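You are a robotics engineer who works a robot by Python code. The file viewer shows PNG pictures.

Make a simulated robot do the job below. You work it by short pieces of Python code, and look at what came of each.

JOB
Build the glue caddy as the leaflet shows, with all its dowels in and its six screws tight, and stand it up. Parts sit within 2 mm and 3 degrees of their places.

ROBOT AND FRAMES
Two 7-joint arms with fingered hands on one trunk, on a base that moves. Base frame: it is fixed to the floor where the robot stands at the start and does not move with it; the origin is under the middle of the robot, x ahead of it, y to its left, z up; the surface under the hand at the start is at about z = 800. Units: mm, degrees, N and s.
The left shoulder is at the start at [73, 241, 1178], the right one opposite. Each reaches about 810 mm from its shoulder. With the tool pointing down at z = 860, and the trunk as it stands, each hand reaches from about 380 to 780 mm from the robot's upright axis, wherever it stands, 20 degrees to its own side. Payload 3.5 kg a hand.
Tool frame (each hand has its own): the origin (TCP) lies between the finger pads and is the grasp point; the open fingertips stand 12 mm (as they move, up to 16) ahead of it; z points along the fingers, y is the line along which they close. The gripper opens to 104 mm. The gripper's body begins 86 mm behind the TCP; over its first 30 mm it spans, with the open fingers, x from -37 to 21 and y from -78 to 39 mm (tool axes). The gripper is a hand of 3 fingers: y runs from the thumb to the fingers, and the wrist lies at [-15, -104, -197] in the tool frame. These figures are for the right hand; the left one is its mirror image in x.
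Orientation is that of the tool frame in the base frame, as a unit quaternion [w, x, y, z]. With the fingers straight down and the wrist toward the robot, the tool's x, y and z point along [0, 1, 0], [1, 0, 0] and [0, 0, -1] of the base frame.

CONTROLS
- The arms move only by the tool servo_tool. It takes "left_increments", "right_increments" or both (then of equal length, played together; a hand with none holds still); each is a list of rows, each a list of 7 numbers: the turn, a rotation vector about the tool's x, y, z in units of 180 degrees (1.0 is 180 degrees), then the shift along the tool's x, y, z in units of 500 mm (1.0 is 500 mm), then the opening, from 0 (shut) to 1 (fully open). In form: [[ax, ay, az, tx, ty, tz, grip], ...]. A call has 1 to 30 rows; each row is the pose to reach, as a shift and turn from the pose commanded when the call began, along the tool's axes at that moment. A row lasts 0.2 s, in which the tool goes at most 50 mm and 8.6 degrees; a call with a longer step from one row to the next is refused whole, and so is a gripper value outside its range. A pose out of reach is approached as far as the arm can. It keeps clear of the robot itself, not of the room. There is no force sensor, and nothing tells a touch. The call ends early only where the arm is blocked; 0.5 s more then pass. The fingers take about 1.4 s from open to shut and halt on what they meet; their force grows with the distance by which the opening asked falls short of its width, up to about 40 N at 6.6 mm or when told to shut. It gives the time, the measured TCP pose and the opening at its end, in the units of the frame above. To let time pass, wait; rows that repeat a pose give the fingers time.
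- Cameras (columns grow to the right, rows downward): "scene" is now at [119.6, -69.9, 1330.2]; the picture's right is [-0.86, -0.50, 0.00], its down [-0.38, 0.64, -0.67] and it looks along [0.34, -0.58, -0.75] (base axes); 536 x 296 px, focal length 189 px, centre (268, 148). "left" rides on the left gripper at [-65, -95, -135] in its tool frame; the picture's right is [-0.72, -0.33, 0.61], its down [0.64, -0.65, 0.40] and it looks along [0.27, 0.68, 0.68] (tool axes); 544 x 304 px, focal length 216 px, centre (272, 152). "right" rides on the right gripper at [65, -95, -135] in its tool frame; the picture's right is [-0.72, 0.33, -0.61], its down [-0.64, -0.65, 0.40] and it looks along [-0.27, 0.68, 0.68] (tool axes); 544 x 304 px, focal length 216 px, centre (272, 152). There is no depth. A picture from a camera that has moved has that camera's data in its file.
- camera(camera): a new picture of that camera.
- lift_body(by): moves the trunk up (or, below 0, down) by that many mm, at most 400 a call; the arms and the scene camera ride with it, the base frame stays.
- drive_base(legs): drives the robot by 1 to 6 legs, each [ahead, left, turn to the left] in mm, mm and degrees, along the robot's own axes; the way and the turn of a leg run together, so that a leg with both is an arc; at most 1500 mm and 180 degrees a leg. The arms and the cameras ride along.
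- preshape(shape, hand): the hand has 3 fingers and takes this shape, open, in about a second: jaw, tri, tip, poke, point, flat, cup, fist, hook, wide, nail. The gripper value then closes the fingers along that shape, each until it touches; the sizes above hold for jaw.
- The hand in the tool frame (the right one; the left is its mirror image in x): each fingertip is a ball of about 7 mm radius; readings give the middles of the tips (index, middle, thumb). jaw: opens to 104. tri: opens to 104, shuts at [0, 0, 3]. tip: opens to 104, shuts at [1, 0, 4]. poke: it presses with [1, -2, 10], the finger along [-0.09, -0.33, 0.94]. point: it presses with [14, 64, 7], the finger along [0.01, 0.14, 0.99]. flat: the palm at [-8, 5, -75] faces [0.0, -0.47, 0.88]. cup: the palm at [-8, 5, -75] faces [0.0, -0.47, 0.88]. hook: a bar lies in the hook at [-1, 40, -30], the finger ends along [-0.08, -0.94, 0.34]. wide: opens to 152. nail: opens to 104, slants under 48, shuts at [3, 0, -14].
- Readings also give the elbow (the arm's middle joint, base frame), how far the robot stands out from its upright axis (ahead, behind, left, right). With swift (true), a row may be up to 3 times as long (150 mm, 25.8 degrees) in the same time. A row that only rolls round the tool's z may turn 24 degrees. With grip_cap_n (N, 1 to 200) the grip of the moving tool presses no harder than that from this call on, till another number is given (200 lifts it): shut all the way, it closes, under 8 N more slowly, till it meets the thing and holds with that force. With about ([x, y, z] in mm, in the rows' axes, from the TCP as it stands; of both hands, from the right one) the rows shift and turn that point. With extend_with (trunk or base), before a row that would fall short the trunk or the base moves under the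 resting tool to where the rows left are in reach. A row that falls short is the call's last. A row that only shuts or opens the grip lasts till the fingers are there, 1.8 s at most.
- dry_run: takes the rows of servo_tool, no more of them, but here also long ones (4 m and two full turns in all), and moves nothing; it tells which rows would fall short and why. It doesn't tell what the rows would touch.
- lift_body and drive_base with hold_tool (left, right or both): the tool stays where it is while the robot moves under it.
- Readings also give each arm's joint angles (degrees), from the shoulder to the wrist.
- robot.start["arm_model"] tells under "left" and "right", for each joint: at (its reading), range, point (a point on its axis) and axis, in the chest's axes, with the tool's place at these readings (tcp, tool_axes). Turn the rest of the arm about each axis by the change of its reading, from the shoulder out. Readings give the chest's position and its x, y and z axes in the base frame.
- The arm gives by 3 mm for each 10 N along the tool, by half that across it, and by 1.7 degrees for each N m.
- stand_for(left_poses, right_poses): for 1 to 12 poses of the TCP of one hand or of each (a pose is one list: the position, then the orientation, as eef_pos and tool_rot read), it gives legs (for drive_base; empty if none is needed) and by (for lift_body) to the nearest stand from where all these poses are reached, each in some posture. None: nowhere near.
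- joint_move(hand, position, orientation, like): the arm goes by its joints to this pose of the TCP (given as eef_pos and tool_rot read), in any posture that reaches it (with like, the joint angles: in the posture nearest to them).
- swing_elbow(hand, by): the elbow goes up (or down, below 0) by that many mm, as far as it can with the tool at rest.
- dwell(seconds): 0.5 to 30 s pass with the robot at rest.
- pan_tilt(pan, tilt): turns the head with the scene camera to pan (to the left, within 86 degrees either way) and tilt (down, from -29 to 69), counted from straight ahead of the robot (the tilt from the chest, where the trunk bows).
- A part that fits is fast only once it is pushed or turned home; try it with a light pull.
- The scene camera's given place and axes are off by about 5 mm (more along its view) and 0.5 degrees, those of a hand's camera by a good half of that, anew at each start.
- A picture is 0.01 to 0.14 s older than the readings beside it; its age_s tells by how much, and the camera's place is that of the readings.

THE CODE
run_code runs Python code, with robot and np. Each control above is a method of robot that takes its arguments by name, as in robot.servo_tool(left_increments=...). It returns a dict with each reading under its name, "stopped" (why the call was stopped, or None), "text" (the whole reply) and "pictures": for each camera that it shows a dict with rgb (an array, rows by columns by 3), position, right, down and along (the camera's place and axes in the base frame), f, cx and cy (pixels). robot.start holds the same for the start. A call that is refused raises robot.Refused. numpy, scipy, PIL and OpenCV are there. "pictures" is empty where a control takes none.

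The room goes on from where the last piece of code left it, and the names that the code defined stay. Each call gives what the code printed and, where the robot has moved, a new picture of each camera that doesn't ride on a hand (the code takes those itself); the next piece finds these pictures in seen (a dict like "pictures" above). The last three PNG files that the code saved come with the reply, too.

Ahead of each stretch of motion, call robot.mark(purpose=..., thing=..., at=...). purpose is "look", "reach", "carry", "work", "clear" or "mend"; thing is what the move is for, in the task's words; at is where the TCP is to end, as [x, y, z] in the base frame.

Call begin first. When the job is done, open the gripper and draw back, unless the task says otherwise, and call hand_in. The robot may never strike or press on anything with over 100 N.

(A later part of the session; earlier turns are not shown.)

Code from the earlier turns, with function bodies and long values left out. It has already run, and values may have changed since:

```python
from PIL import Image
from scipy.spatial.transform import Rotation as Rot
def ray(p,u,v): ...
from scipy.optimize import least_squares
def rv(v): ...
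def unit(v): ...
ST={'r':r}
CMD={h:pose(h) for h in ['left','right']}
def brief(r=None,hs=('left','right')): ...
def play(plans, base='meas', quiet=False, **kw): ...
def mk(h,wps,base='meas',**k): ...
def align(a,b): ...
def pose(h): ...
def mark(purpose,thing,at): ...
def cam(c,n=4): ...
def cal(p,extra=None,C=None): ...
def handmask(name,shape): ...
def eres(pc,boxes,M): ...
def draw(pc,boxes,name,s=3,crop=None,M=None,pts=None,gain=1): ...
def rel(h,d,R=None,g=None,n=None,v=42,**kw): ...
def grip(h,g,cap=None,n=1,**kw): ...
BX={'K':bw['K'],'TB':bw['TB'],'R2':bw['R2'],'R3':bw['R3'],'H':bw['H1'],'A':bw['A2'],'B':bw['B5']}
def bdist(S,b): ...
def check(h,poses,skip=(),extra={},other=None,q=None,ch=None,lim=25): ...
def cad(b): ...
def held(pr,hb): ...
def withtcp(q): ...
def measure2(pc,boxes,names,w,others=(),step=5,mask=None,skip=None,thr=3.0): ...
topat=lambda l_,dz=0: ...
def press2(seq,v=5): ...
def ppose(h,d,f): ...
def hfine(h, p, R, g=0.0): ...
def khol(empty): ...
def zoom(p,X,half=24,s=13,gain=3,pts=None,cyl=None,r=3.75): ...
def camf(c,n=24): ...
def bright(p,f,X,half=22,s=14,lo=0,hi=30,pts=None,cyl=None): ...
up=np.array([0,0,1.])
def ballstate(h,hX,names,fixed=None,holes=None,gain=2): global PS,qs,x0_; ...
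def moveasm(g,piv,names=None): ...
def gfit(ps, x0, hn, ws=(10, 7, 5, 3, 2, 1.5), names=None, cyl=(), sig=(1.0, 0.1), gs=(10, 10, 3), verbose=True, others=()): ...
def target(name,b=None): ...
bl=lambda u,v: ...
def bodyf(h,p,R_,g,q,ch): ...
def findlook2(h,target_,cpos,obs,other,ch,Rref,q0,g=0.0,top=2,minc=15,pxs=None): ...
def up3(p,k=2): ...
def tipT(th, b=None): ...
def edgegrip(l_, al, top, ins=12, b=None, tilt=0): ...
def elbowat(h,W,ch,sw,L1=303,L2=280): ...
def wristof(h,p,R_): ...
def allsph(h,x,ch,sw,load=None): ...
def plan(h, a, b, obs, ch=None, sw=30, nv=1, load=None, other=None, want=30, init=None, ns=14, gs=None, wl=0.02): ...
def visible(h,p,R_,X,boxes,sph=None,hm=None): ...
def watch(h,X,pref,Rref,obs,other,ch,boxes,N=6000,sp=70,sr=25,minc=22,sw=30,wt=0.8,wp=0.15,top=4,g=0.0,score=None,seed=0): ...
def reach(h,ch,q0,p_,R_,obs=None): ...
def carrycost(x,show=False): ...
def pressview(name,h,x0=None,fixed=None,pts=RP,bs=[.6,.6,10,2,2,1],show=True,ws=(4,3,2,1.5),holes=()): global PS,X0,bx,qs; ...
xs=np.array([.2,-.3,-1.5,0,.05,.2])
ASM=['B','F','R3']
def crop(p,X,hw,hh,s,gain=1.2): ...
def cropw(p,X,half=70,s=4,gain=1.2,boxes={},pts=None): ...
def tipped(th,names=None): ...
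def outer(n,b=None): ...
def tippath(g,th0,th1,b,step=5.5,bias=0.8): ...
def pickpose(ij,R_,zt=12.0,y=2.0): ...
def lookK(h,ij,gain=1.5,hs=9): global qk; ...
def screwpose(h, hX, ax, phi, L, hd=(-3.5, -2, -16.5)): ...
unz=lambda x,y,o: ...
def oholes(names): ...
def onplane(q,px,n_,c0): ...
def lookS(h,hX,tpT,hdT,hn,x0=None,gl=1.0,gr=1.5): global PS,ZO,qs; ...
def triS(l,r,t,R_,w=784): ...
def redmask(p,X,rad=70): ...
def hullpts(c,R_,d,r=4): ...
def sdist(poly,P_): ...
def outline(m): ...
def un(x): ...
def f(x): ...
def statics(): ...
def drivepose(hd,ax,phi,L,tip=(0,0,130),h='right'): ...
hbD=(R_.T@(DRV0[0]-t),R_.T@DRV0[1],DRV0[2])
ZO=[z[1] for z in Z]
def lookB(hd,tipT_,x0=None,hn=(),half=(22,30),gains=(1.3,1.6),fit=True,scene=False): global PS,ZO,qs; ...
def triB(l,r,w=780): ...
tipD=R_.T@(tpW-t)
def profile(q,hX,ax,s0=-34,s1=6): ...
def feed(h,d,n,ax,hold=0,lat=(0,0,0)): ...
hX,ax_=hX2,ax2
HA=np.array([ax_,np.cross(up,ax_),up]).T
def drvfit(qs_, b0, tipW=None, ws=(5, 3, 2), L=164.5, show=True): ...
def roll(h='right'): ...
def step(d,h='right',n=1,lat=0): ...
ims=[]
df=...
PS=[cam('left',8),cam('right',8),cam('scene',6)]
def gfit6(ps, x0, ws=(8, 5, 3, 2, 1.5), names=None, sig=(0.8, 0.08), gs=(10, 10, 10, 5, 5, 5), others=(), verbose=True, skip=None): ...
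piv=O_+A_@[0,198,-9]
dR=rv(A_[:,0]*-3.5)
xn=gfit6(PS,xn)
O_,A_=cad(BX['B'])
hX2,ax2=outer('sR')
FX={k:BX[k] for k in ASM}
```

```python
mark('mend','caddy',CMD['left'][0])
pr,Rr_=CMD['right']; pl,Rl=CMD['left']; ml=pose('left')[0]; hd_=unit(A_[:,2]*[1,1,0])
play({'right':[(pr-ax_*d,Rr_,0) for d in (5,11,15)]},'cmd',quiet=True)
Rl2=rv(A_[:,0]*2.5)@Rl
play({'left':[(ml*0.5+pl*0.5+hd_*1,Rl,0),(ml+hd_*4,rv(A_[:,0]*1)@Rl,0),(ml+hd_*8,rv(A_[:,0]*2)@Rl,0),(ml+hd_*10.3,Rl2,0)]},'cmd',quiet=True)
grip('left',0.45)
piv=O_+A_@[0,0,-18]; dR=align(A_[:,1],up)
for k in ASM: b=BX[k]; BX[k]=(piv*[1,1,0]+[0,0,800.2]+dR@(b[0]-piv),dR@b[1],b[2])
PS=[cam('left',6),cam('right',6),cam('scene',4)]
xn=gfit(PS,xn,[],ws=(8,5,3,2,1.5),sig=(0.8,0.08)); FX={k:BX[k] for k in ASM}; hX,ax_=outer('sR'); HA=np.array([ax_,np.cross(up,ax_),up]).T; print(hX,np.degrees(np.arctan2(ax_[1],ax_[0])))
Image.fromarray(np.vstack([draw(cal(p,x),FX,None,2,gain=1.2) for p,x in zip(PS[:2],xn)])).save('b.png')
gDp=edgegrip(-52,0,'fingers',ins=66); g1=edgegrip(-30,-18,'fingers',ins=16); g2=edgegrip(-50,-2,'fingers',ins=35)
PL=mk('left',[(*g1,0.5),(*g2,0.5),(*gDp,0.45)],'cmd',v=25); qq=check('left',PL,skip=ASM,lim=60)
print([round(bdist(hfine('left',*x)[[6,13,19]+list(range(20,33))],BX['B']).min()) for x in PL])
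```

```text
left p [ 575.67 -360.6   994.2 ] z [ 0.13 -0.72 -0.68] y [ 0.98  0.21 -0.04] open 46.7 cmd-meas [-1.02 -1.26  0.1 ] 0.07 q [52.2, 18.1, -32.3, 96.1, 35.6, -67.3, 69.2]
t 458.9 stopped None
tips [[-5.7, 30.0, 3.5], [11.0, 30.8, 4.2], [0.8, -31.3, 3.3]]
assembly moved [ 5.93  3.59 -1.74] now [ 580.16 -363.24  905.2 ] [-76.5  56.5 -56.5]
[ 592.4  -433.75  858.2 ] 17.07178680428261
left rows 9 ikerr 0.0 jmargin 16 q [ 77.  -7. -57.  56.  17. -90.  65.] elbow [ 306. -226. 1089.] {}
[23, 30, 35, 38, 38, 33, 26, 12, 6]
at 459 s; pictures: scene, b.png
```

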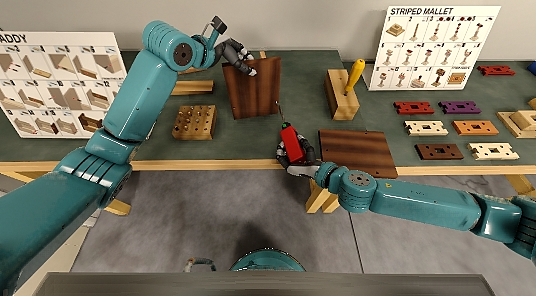

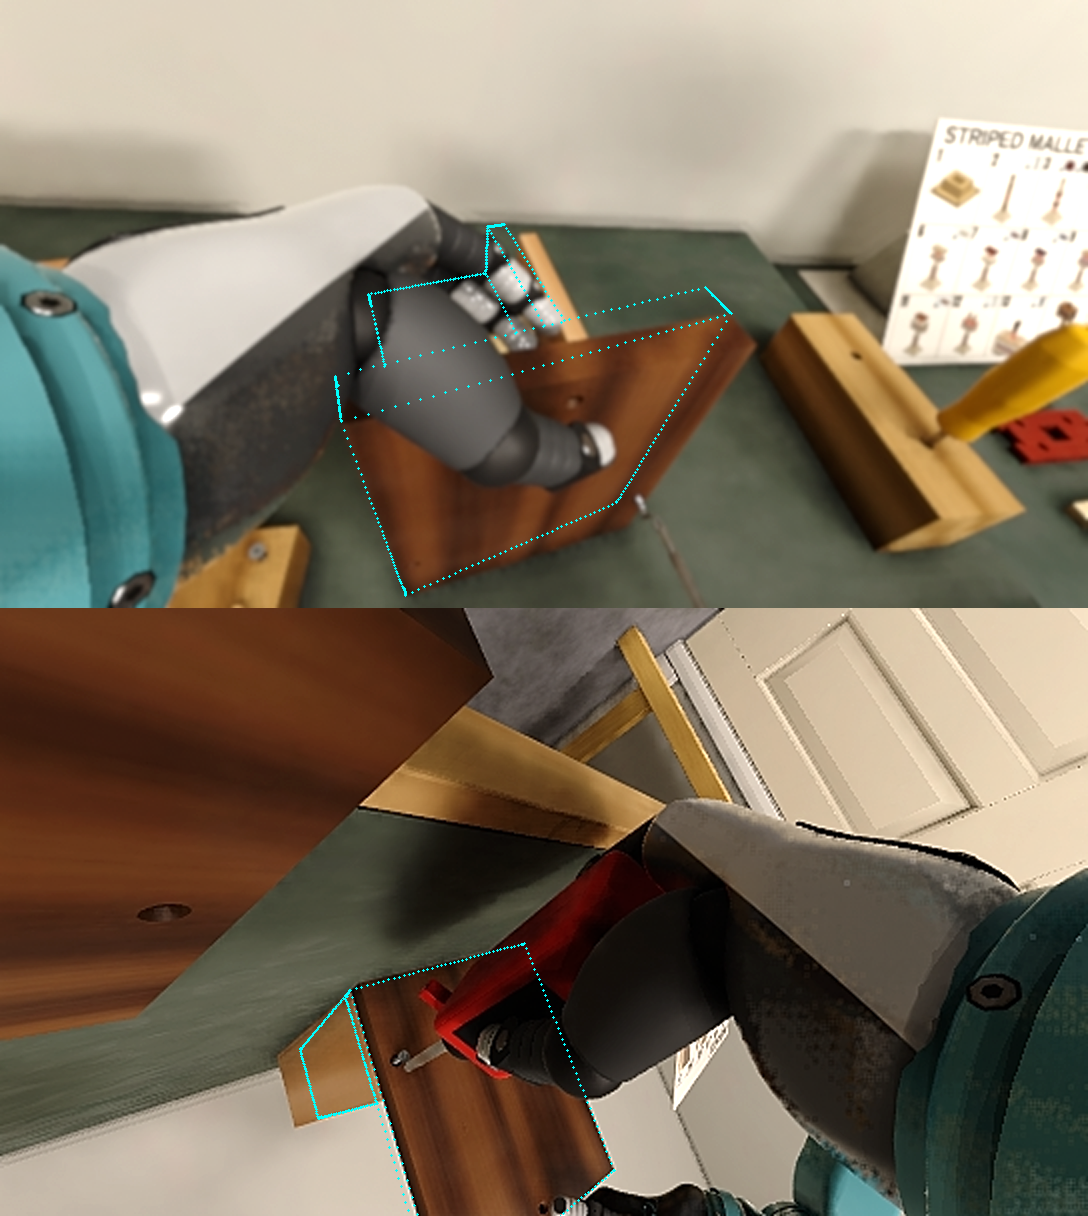

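```python
moveasm([-6,-2,-6],np.array([580,-363,0.]))
xn=gfit(PS,[np.array([.3,-1.2,.2,0,-.05,0]),np.array([-.6,0,-1.8,0,.03,.05]),xs],[],ws=(10,8,5,3,2,1.5),sig=(0.8,0.08)); FX={k:BX[k] for k in ASM}; hX,ax_=outer('sR'); HA=np.array([ax_,np.cross(up,ax_),up]).T; print(hX,np.degrees(np.arctan2(ax_[1],ax_[0])),np.round(xn,2))
Image.fromarray(np.vstack([draw(cal(p,x),FX,None,2,gain=1.2) for p,x in zip(PS[:2],xn)])).save('b.png')
qs=[dict(withtcp(cal(p,x)),x=x) for p,x in zip(PS[:2],xn)]
t,R_=lookB(hX-ax_*13.4,tipD,half=(18,22),fit=False)
```

```text
assembly moved [-1.22  0.03 -0.03] now [ 572.91 -365.23  905.2 ] [-74.2  61.1 -61.1]
[ 577.68 -436.63  858.2 ] 11.041849003869466 [[-0.06 -1.57  0.13 -0.01 -0.08 -0.01]
 [-0.83 -0.27 -2.05  0.01 -0.02  0.03]
 [ 0.24  0.01 -1.34 -0.03  0.05  0.19]]
no slip: bit-head [ 3.63 -3.31  1.52] cmd-meas [ 0.8   0.97 -0.48]
at 459 s; pictures: b.png, a.png
```

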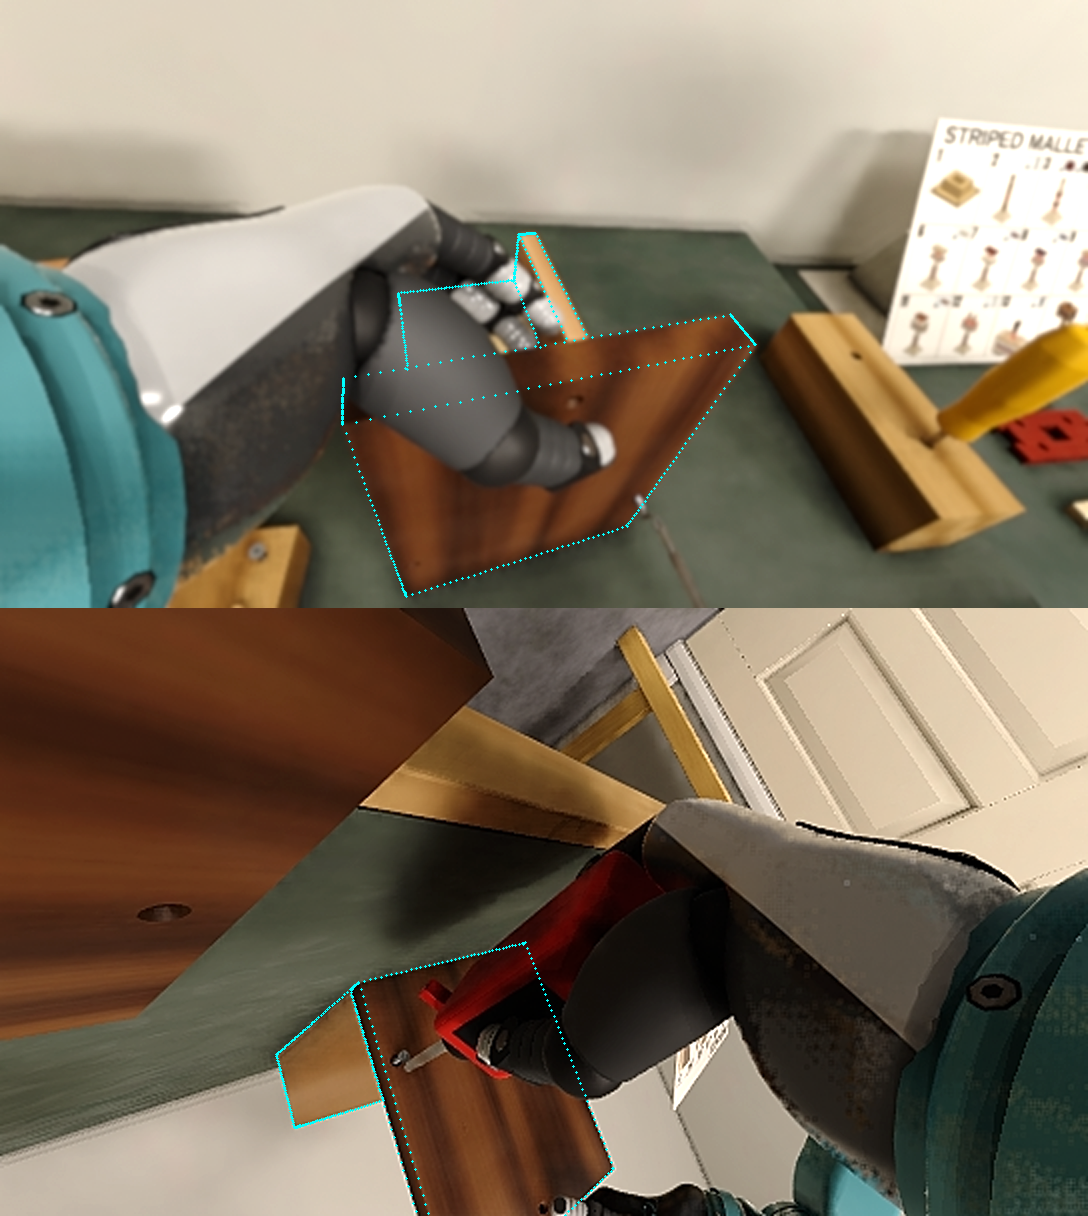

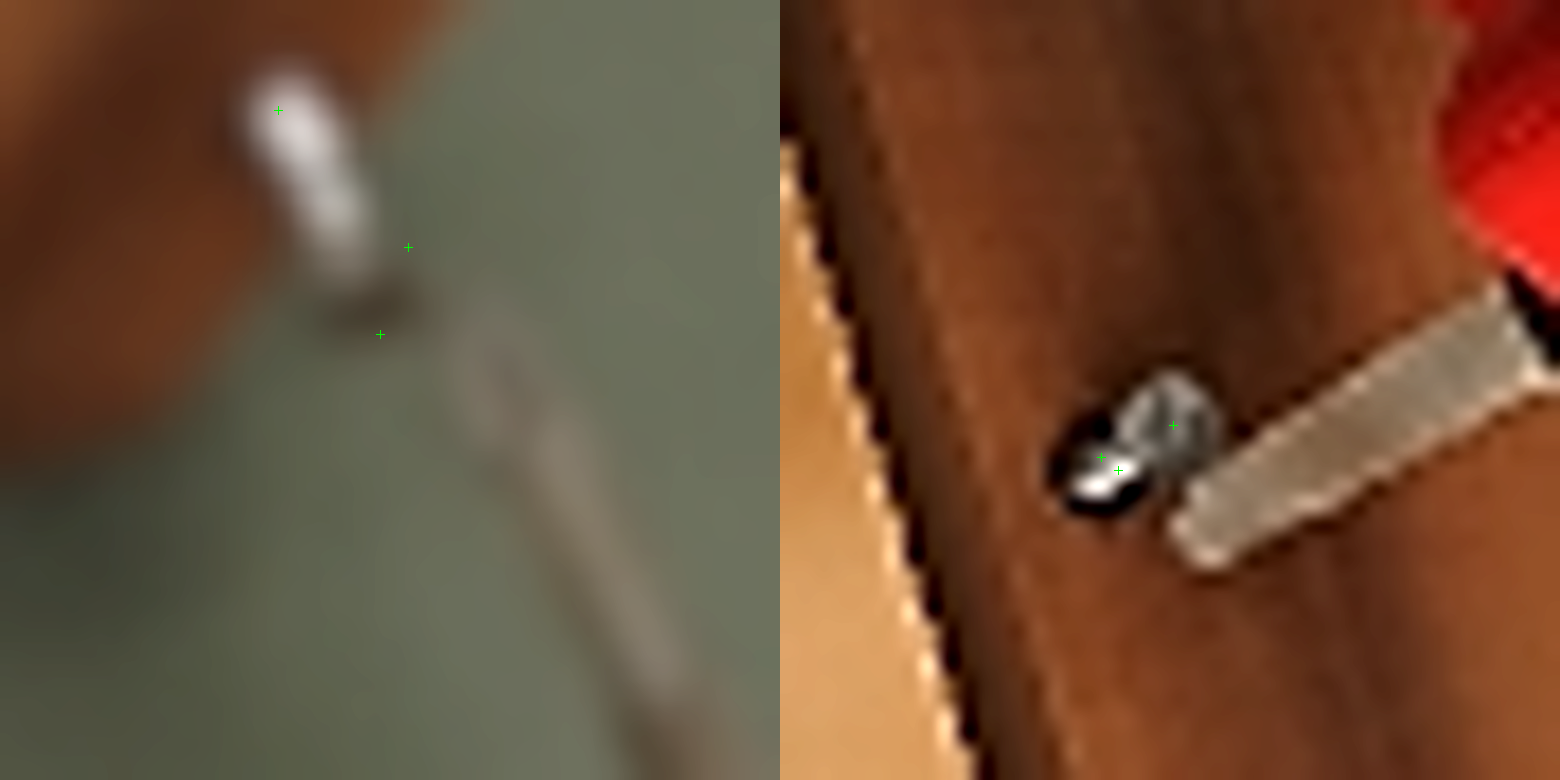

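```python
gDp=edgegrip(-52,0,'fingers',ins=68); g1=edgegrip(-30,-18,'fingers',ins=16); g2=edgegrip(-50,-2,'fingers',ins=35)
PL=mk('left',[(*g1,0.5),(*g2,0.5),(*gDp,0.42)],'cmd',v=25); qq=check('left',PL,skip=ASM,lim=60)
mark('reach','caddy',gDp[0])
play({'left':PL,'right':[(CMD['right'][0]-ax_*4,CMD['right'][1],0)]},'cmd')
for k in range(3):
    rel('left',[0,0,-3],n=1,quiet=True); df=(CMD['left'][0]-pose('left')[0]); print(df.round(1),ST['r']['left_fingertips'])
    if df[2]<-1.8: break
PS=[cam('left',6),cam('right',6),cam('scene',4)]
xn=gfit(PS,[np.zeros(6),xn[1],xn[2]],[],ws=(5,3,2,1.5),sig=(1.2,0.1)); FX={k:BX[k] for k in ASM}; hX,ax_=outer('sR'); HA=np.array([ax_,np.cross(up,ax_),up]).T; print(hX,np.degrees(np.arctan2(ax_[1],ax_[0])),np.round(xn,2))
Image.fromarray(np.vstack([draw(cal(p,x),FX,None,2,gain=1.2) for p,x in zip(PS[:2],xn)])).save('b.png')
```

```text
left rows 9 ikerr 0.0 jmargin 19 q [ 75.  -4. -58.  64.  19. -90.  62.] elbow [ 305. -209. 1078.] {}
left p [ 582.59 -415.84  944.5 ] z [ 0. -0. -1.] y [0.98 0.19 0.  ] open 42.7 cmd-meas [ 0.28 -0.43 -2.3 ] 0.2 q [79.0, -1.4, -65.6, 64.1, 26.7, -87.9, 66.5]
right p [ 413.62 -481.02  855.1 ] z [0.98 0.21 0.  ] y [-0.16  0.77 -0.62] open 29.3 cmd-meas [-0.76  0.92 -0.88] 0.24 q [42.0, 47.9, -82.3, 121.3, -25.0, -33.1, -48.1]
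t 461.2 stopped None
[-0.5 -0.9 -1. ] [[-6.5, 29.5, 3.6], [10.5, 27.6, 4.2], [0.2, -29.3, 2.5]]
[-0.1 -0.8  0.1] [[-6.5, 29.5, 3.6], [10.5, 27.6, 4.2], [0.2, -29.3, 2.5]]
[ 0.4 -0.5 -0.5] [[-6.5, 29.5, 3.6], [10.5, 27.6, 4.2], [0.2, -29.3, 2.5]]
assembly moved [0.05 0.27 0.12] now [ 572.97 -364.95  905.2 ] [-74.2  61.  -61. ]
[ 577.88 -436.35  858.2 ] 11.164023605229229 [[-0.21 -0.74 -0.45  0.05  0.01 -0.02]
 [-0.15 -0.33 -2.37  0.03  0.01  0.01]
 [-0.04 -0.65 -1.7   0.02  0.04  0.18]]
at 463 s; pictures: scene, b.png
```

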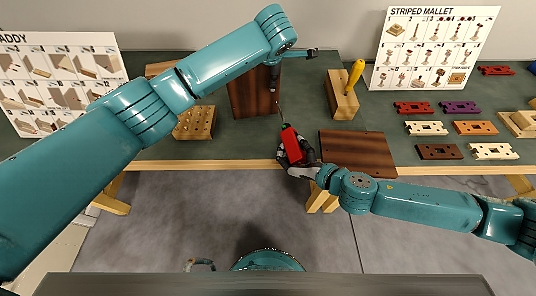

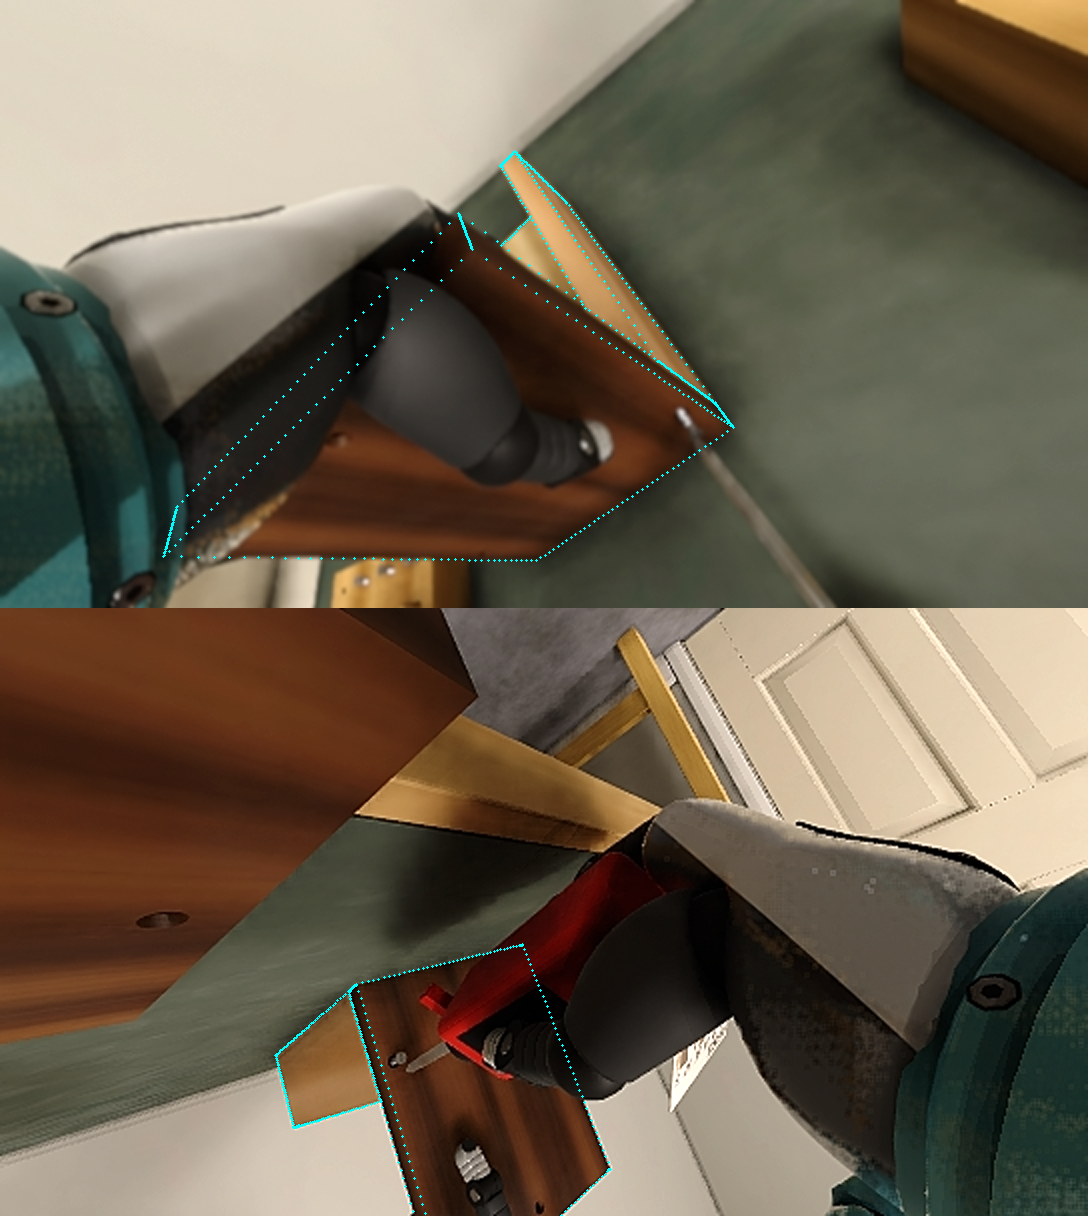

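```python
for k in range(5):
    rel('left',[0,0,-3.5],n=1,quiet=True); df=(CMD['left'][0]-pose('left')[0]); print(pose('left')[0].round(1),df.round(1))
    if df[2]<-2.2: break
grip('left',0.0,cap=40)
mark('work','caddy',CMD['left'][0]-up*12)
rel('left',[0,0,-12],n=3); print(ST['r']['left_fingertips'])
PS=[cam('left',6),cam('right',6),cam('scene',4)]
xn=gfit(PS,xn,[],ws=(5,3,2,1.5),sig=(1.2,0.1)); FX={k:BX[k] for k in ASM}; hX,ax_=outer('sR'); HA=np.array([ax_,np.cross(up,ax_),up]).T; print(hX,np.degrees(np.arctan2(ax_[1],ax_[0])),np.round(xn,2))
qs=[dict(withtcp(cal(p,x)),x=x) for p,x in zip(PS[:2],xn)]
t,R_=lookB(hX-ax_*13.2,tipD,half=(22,22),fit=False)
```

```text
[ 583.2 -416.   928.5] [-0.3 -0.2  1.2]
[ 583.4 -416.4  928.4] [-0.6  0.1 -2.2]
left p [ 584.45 -415.64  928.4 ] z [ 0.   -0.01 -1.  ] y [0.98 0.19 0.  ] open 15.2 cmd-meas [-1.58 -0.62 -2.2 ] 0.41 q [77.4, -1.5, -65.9, 63.2, 25.7, -86.0, 66.8]
t 466.0 stopped None
tips [[-1.2, 10.5, 3.7], [11.1, 11.1, 3.1], [0.1, -16.2, 1.4]]
left p [ 583.58 -414.8   927.3 ] z [ 0.01 -0.   -1.  ] y [0.98 0.19 0.01] open 10.7 cmd-meas [ -0.71  -1.46 -13.1 ] 0.37 q [77.4, -1.9, -65.9, 62.3, 25.3, -85.7, 66.4]
t 466.8 stopped None
[[-4.8, 9.8, 2.9], [9.1, 10.7, 3.1], [-2.2, -15.3, 2.3]]
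assembly moved [-1.07 -0.54 -0.13] now [ 571.9 -365.5  905.2] [-74.1  61.1 -61.1]
[ 576.65 -436.91  858.2 ] 11.031371872853756 [[-0.41 -0.65 -0.62  0.01  0.02 -0.  ]
 [ 0.07  0.14 -2.38  0.01 -0.01 -0.05]
 [ 0.2  -0.83 -1.77  0.04  0.05  0.18]]
no slip: bit-head [-2.27 -2.52  2.46] cmd-meas [ 0.28 -0.22 -1.98]
at 467 s; pictures: scene, a.png
```

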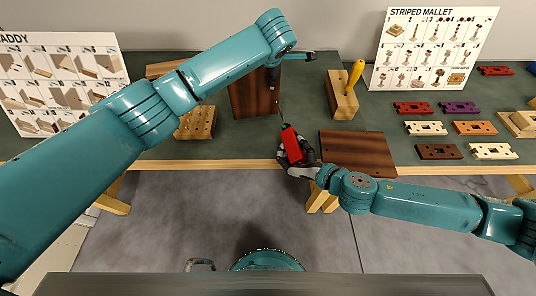

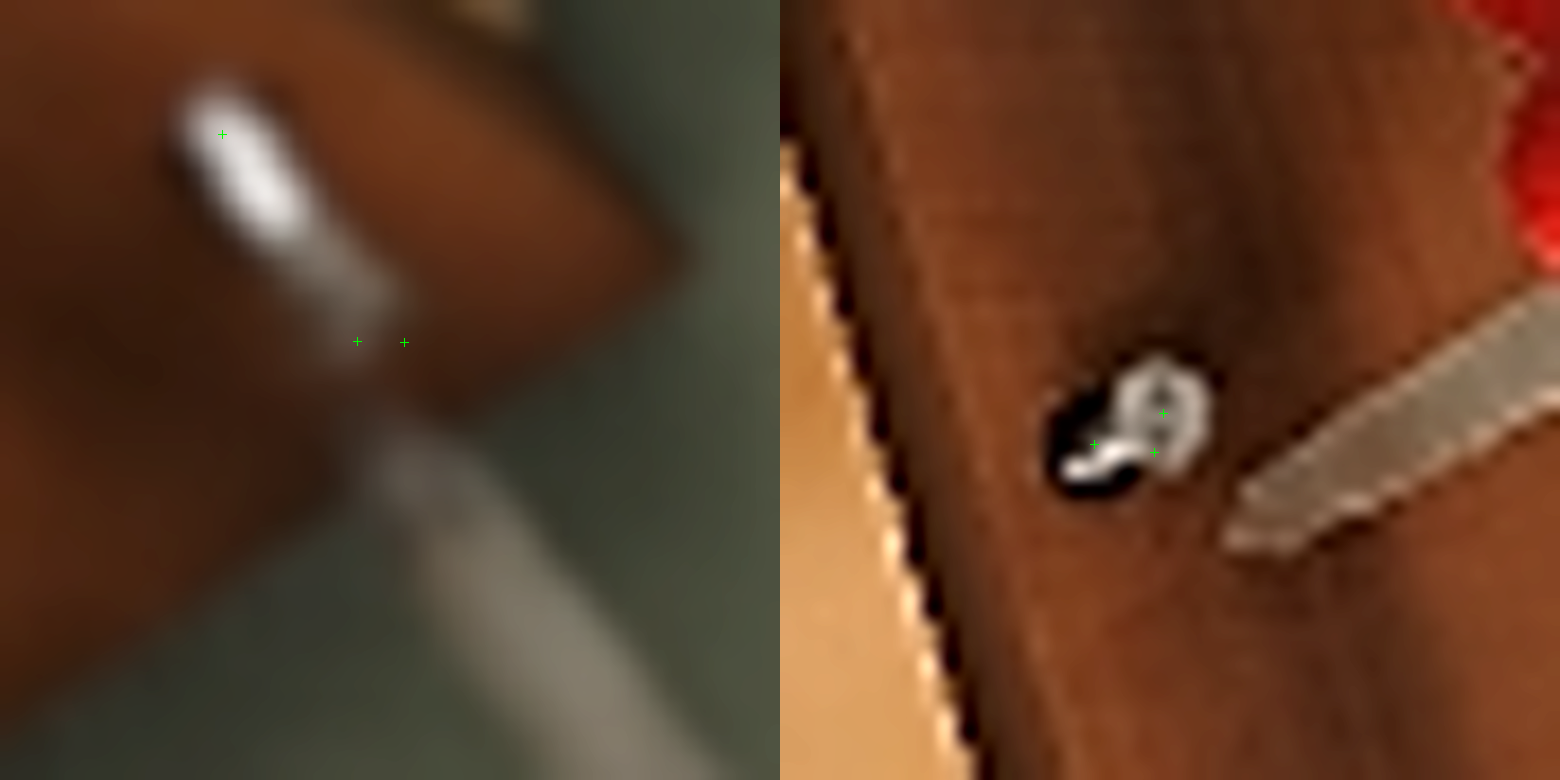

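```python
hdW=triB((356,322),(1162,415)); tpW=triB((335,388),(1225,540)); print('bit-head',HA.T@(tpW-hdW))
n1=np.cross(ray(qs[0],*unz(345,400,ZO[0])),ray(qs[0],*unz(635,775,ZO[0]))); n2=np.cross(ray(qs[1],*unz(1225-780,540,ZO[1])),ray(qs[1],*unz(1555-780,338,ZO[1]))); a=unit(np.cross(n1,n2)); a*=np.sign(a@ax_); print('axis',HA.T@a,R_.T@a)
q3=[withtcp(cal(p,x)) for p,x in zip([PS[0],PS[1],cam('scene',6)],xn)]
bDr=drvfit([q3[1],q3[2]],held((t,R_),hbD),tipW=tpW)
print('axis',(HA.T@-bDr[1][:,2]).round(3),'centre',HA.T@(bDr[0]-hX),'in hand',R_.T@(bDr[0]-t),np.degrees(Rot.from_matrix(R_.T@bDr[1]@hbD[1].T).as_rotvec()),ST['r']['right_fingertips'])
draw(q3[1],{'d':bDr},'b.png',4,(160,90,400,270),gain=1.5); draw(q3[2],{'d':bDr},'c.png',9,(250,85,345,190),gain=1.2)
```

```text
rel hole [-12.51  -0.19   0.09] tool [ -6.2   6.4 159.3] [array([-0.2,  0.3]), array([-0.3,  0.1])]
rel hole [-18.14  -0.21  10.33] tool [-14.4   0.1 153.7] [array([ 0.2, -0.3]), array([ 0.2, -0.1])]
bit-head [-5.63 -0.02 10.24]
axis [0.99 0.08 0.07] [-0.09  0.01  1.  ]
axis [1.   0.06 0.07] centre [-181.03  -11.05   -0.32] in hand [-1.5   0.33 -9.4 ] [ 0.17 -4.16  1.93] [[3.3, 24.9, 3.3], [-12.1, 26.1, 3.5], [-1.5, -25.5, 3.9]]
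at 467 s; pictures: b.png, c.png
```

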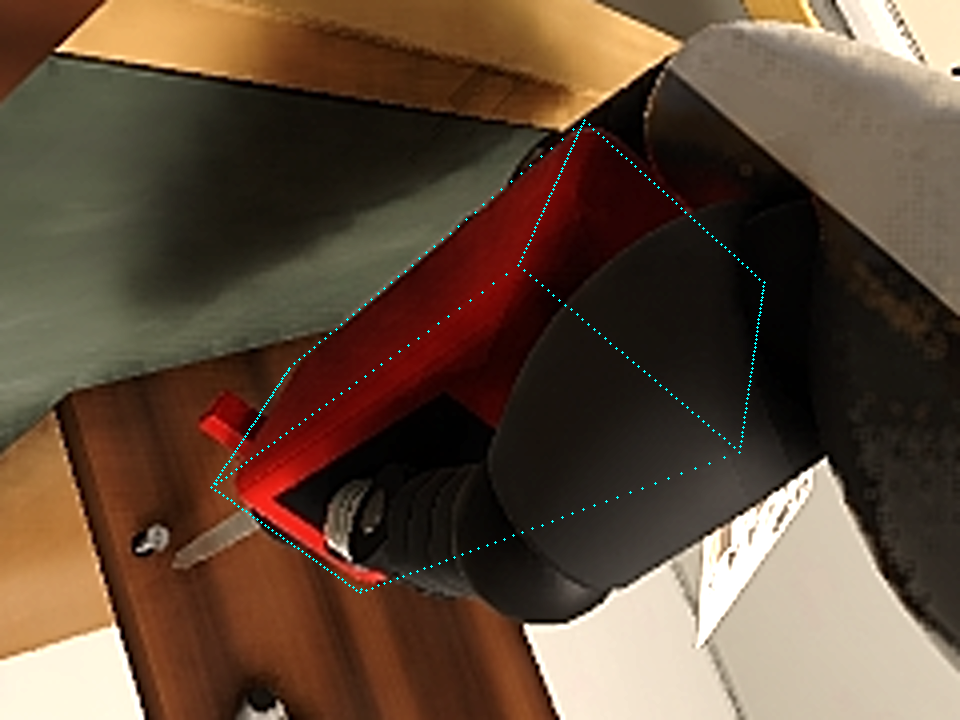

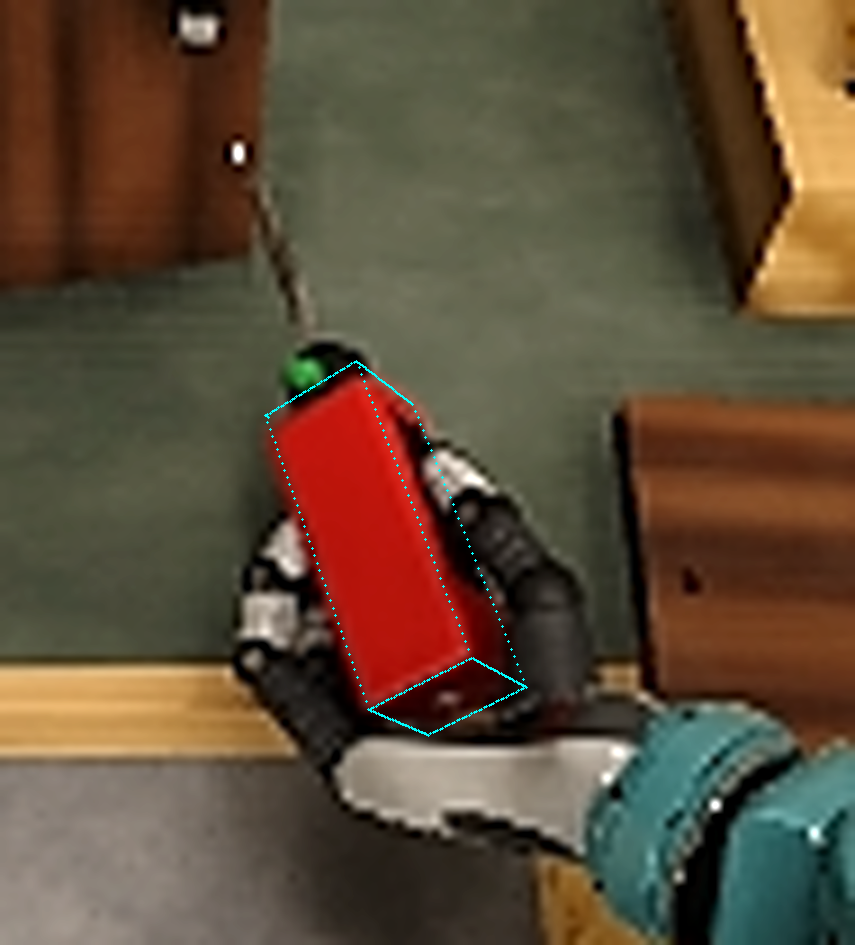

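```python
tipD=R_.T@(tpW-t); axD=unit(R_.T@(HA@[1,0.065,0.07])); hdS=hdW
dR=align(R_@axD,ax_); p0,R0=CMD['right']; p1=hdS-ax_*3.5+dR@(p0-tpW); R1=dR@R0
mark('reach','screw',p1)
PR=mk('right',[(p1,R1,0)],'cmd',n=3); check('right',PR,skip=('red',),lim=30)
play({'right':PR},'cmd')
t,R_=lookB(hdS,tipD,half=(18,18))
```

```text
right rows 3 ikerr 0.0 jmargin 21 q [ 45.  45. -84. 123. -18. -41. -50.] elbow [ 161. -836.  997.] {'table': (19, 0)}
right p [ 412.49 -470.28  853.9 ] z [ 0.99  0.15 -0.07] y [-0.16  0.78 -0.61] open 29.3 cmd-meas [-0.41  0.04  0.66] 0.3 q [44.7, 44.7, -83.9, 122.8, -17.6, -41.0, -50.3]
t 468.4 stopped None
left [-0.37 -0.73 -0.44 -0.01 -0.01  0.  ] [(117, 0.15), 0, 0]
right [ 0.88 -0.53 -1.35  0.04  0.01 -0.06] [(95, 0.11), 0, 0]
no slip: bit-head [-2.24  0.62 -1.38] cmd-meas [-0.4   0.12  0.66]
at 468 s; pictures: scene, a.png
```

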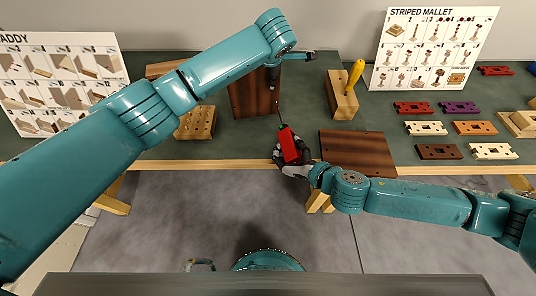

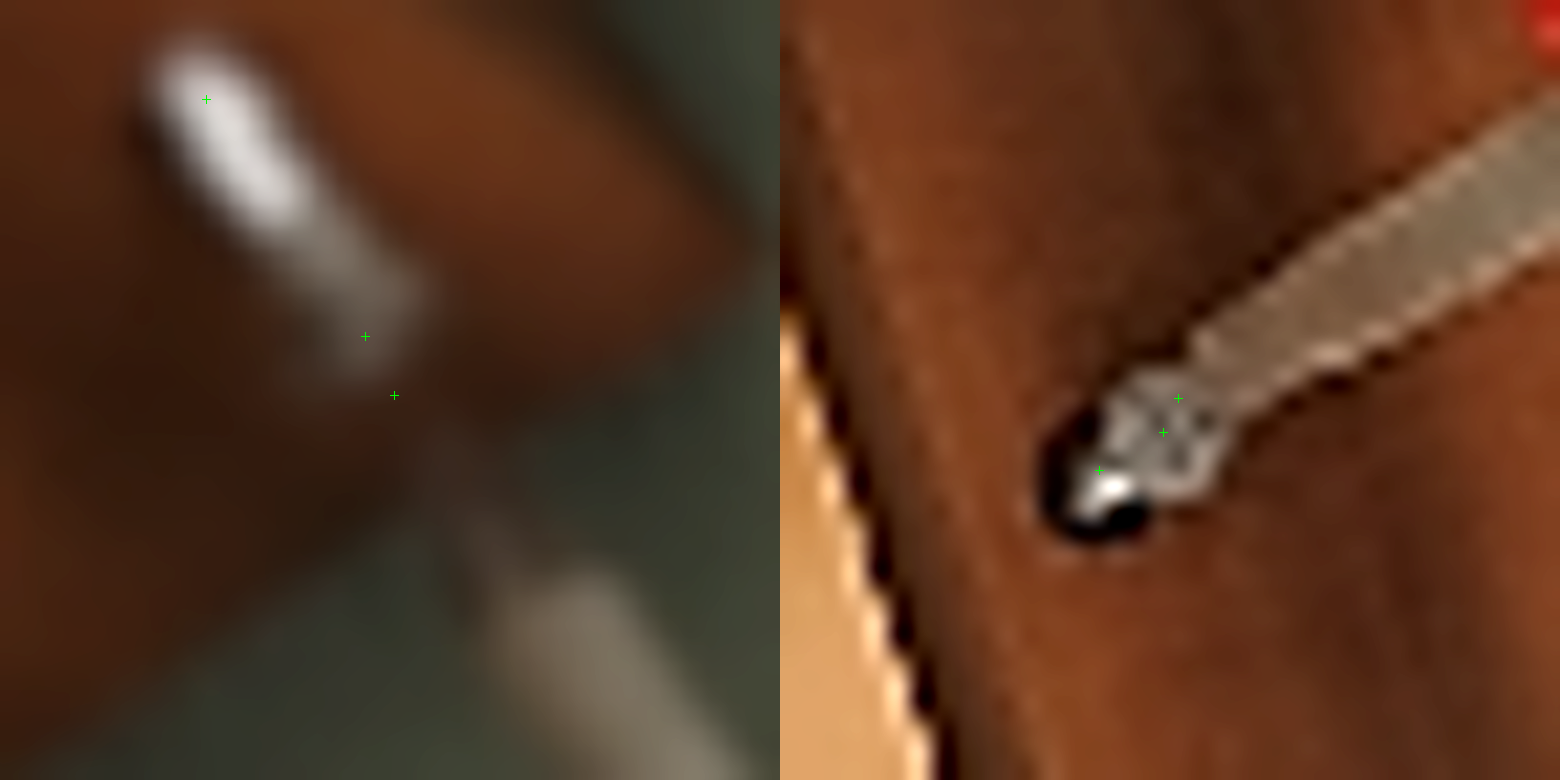

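```python
mark('work','screw',CMD['right'][0]+ax_*18)
p0,R0=CMD['right']; pl,Rl=CMD['left']; m0=pose('right')[0]
play({'right':[(p0+HA@d,R0,0) for d in ([1,-0.3,1.2],[3.5,-0.3,1.2],[6,-0.3,1.2],[8,-0.3,1.2])],'left':[(pl-up*3,Rl,0)]},'cmd',quiet=True)
ims=[profile(cal(cam('left',1),qs[0]['x']),hX,ax_,s0=-30,s1=10)]
a,df=step(6,n=2); ims.append(profile(cal(cam('left',1),qs[0]['x']),hX,ax_,s0=-30,s1=10)[30:166])
for i in range(4):
    a,df=step(float(np.clip(11.0-df+0.8,0.3,4)),n=3); ims.append(profile(cal(cam('left',1),qs[0]['x']),hX,ax_,s0=-30,s1=10)[30:166])
    if abs(roll())>24: break
step(-max(0,df-2.5),n=2); brief(ST['r'],('left',))
Image.fromarray(np.vstack(ims+[profile(cal(cam('left',4),qs[0]['x']),hX,ax_,s0=-30,s1=10)])).save('a.png')
```

```text
t 470.3 adv [7.1 1.3 2.4] defl [ 6.5 -1.5 -0.5] twist [ 0.04 -0.16 -0.12] roll -4 [[3.6, 23.8, 3.2], [-12.0, 26.1, 2.5], [-7.3, -24.5, 1.2]]
t 471.3 adv [9.3 0.2 0.5] defl [ 8.3 -0.4  1.4] twist [-0.03 -0.19 -0.2 ] roll 2 [[3.2, 24.7, 3.5], [-13.5, 26.4, 2.8], [-3.6, -25.3, 2.0]]
t 472.3 adv [10.2  0.5  1. ] defl [10.9 -0.7  0.9] twist [-0.04 -0.11 -0.24] roll -3 [[1.2, 25.2, 3.1], [-13.5, 26.4, 2.8], [-8.4, -23.6, 2.2]]
t 473.5 adv [10.8  0.5  1.3] defl [11.2 -0.7  0.6] twist [-0.1   0.04 -0.25] roll -5 [[2.0, 23.2, 2.4], [-11.6, 26.6, 2.7], [-9.1, -23.5, 1.8]]
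t 474.3 adv [12.7  1.1  2.1] defl [ 9.9 -1.3 -0.2] twist [-0.17  0.01 -0.33] roll -5 [[2.0, 23.2, 2.4], [-11.6, 26.6, 2.7], [-9.1, -23.5, 1.8]]
t 475.2 adv [12.3 -0.1  2.7] defl [ 2.9 -0.  -0.8] twist [-0.04 -0.11 -0.24] roll -4 [[1.9, 24.9, 2.8], [-11.6, 26.6, 2.7], [-8.0, -24.9, 2.6]]
left p [ 586.44 -414.96  927.6 ] z [ 0.01 -0.   -1.  ] y [0.98 0.19 0.01] open 10.6 cmd-meas [ -3.57  -1.31 -16.4 ] 0.49 q [77.4, -2.0, -65.7, 61.9, 25.2, -85.3, 66.4]
t 475.2 stopped None
at 475 s; pictures: scene, a.png
```

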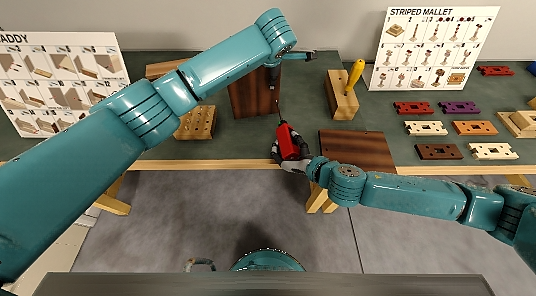

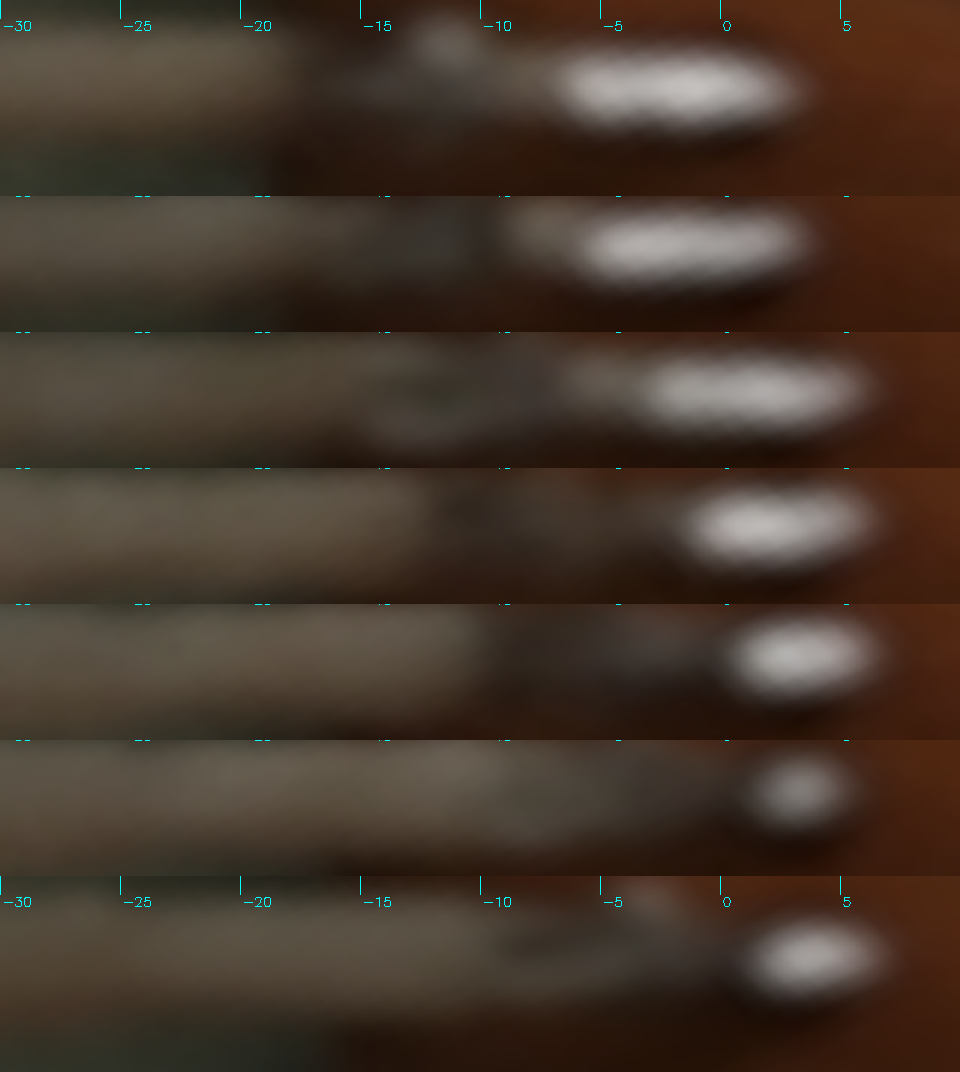

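```python
ims=[]
a,df=step(8.5,n=2)
for i in range(4):
    a,df=step(float(np.clip(11.5-df+1.6,0.5,4)),n=6); ims.append(profile(cal(cam('left',1),qs[0]['x']),hX,ax_,s0=-26,s1=14)[30:166])
    if abs(roll())>24: break
step(-max(0,df-2.5),n=2); brief(ST['r'],('left',))
PS=[cam('left',6),cam('right',6),cam('scene',4)]; moveasm([3,0,0],np.zeros(3))
xn=gfit(PS,[qs[0]['x'],qs[1]['x'],xn[2]],[],ws=(5,3,2,1.5),sig=(1.0,0.1)); FX={k:BX[k] for k in ASM}; hX2,ax2=outer('sR'); print(HA.T@(hX2-hX),np.degrees(np.arctan2(ax2[1],ax2[0])))
Image.fromarray(np.vstack(ims+[profile(cal(PS[0],xn[0]),hX2,ax2,s0=-26,s1=14)])).save('a.png')
Image.fromarray(np.hstack([zoom(cal(p,x),hX2-ax2*4,half=16,s=16,gain=1.6)[0] for p,x in zip(PS[:2],xn)])).save('b.png')
```

```text
t 476.1 adv [13.7  1.3  1.1] defl [10.  -1.5  0.8] twist [-0.13  0.12 -0.23] roll -8 [[2.5, 24.0, 3.2], [-12.1, 27.9, 3.2], [-11.9, -23.8, 1.6]]
t 477.6 adv [15.3  1.2  0.4] defl [11.5 -1.4  1.5] twist [-0.34 -0.23 -0.41] roll -11 [[2.5, 24.0, 3.2], [-12.1, 27.9, 3.2], [-13.9, -22.7, 1.3]]
t 479.3 adv [18.3  1.7  0.6] defl [10.1 -1.9  1.3] twist [-0.62 -0.41 -0.4 ] roll -13 [[2.3, 23.2, 2.9], [-11.5, 28.0, 3.2], [-15.8, -22.8, 0.9]]
t 481.0 adv [20.8  2.1  1.5] defl [10.6 -2.3  0.4] twist [-0.64 -0.33 -0.43] roll -16 [[1.5, 23.1, 2.5], [-11.5, 28.0, 3.2], [-18.4, -23.4, 0.5]]
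t 482.4 adv [22.2  3.5  0.5] defl [11.6 -3.7  1.4] twist [-0.64 -0.33 -0.43] roll -18 [[2.6, 22.3, 2.3], [-11.5, 28.0, 3.2], [-19.1, -21.9, -0.9]]
t 483.4 adv [19.8  1.6  1.6] defl [ 4.9 -1.7  0.3] twist [-0.45 -0.17 -0.32] roll -15 [[2.0, 22.7, 2.7], [-11.5, 28.0, 3.2], [-17.1, -22.8, 0.5]]
left p [ 586.31 -415.44  927.1 ] z [ 0.01 -0.   -1.  ] y [0.98 0.19 0.01] open 10.6 cmd-meas [ -3.44  -0.82 -15.9 ] 0.5 q [77.4, -2.1, -65.7, 61.7, 25.2, -85.2, 66.4]
t 483.4 stopped None
assembly moved [-2.4  -0.77  0.99] now [ 572.5  -366.27  905.2 ] [-74.5  60.3 -60.3]
[ 1.67 -1.02  0.  ] 12.019176319913528
at 483 s; pictures: scene, a.png, b.png
```

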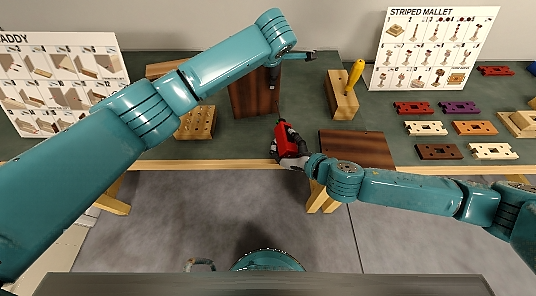

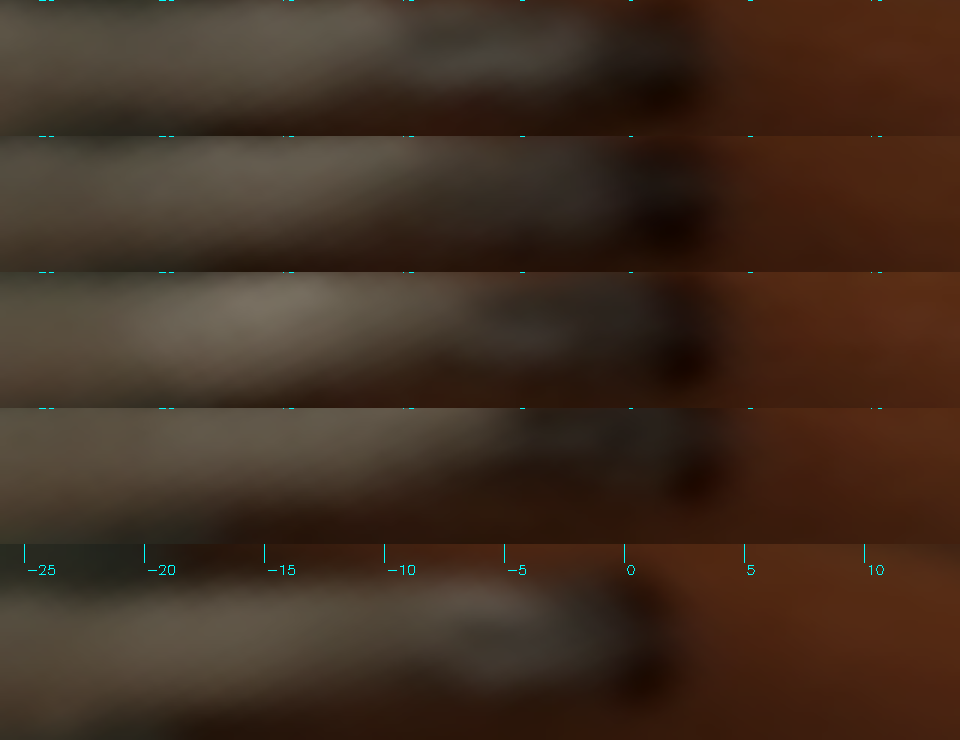

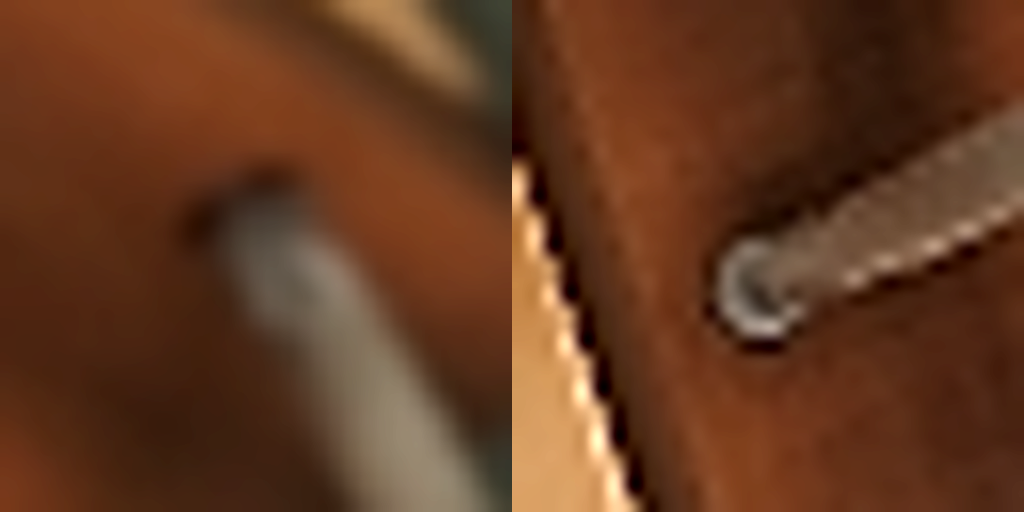

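```python
hX,ax_=hX2,ax2; HA=np.array([ax_,np.cross(up,ax_),up]).T
q3=[withtcp(cal(p,x)) for p,x in zip(PS,xn)]; t,R_=q3[1]['tcp']
b0=held((t,R_),hbD); b0=(b0[0]+R_@[-6,0,-3],R_@rv([0,0,-16])@R_.T@b0[1],b0[2])
bDr=drvfit([q3[1],q3[2]],b0,tipW=hX+ax_*1.5,ws=(8,5,3,2))
print('axis',(HA.T@-bDr[1][:,2]).round(3),'centre',HA.T@(bDr[0]-hX),'in hand',R_.T@(bDr[0]-t),np.degrees(Rot.from_matrix(R_.T@bDr[1]@hbD[1].T).as_rotvec()),HA.T@(t-hX))
draw(q3[1],{},'b.png',4,(160,90,400,270),gain=1.5); draw(q3[2],{'d':bDr},'c.png',9,(250,85,345,190),gain=1.2)
```

```text
axis [ 1.   -0.07 -0.05] centre [-161.38   11.45    8.35] in hand [-11.43  -0.04 -13.15] [  1.66   0.31 -18.64] [-149.3     3.75   -1.56]
at 483 s; pictures: b.png, c.png
```

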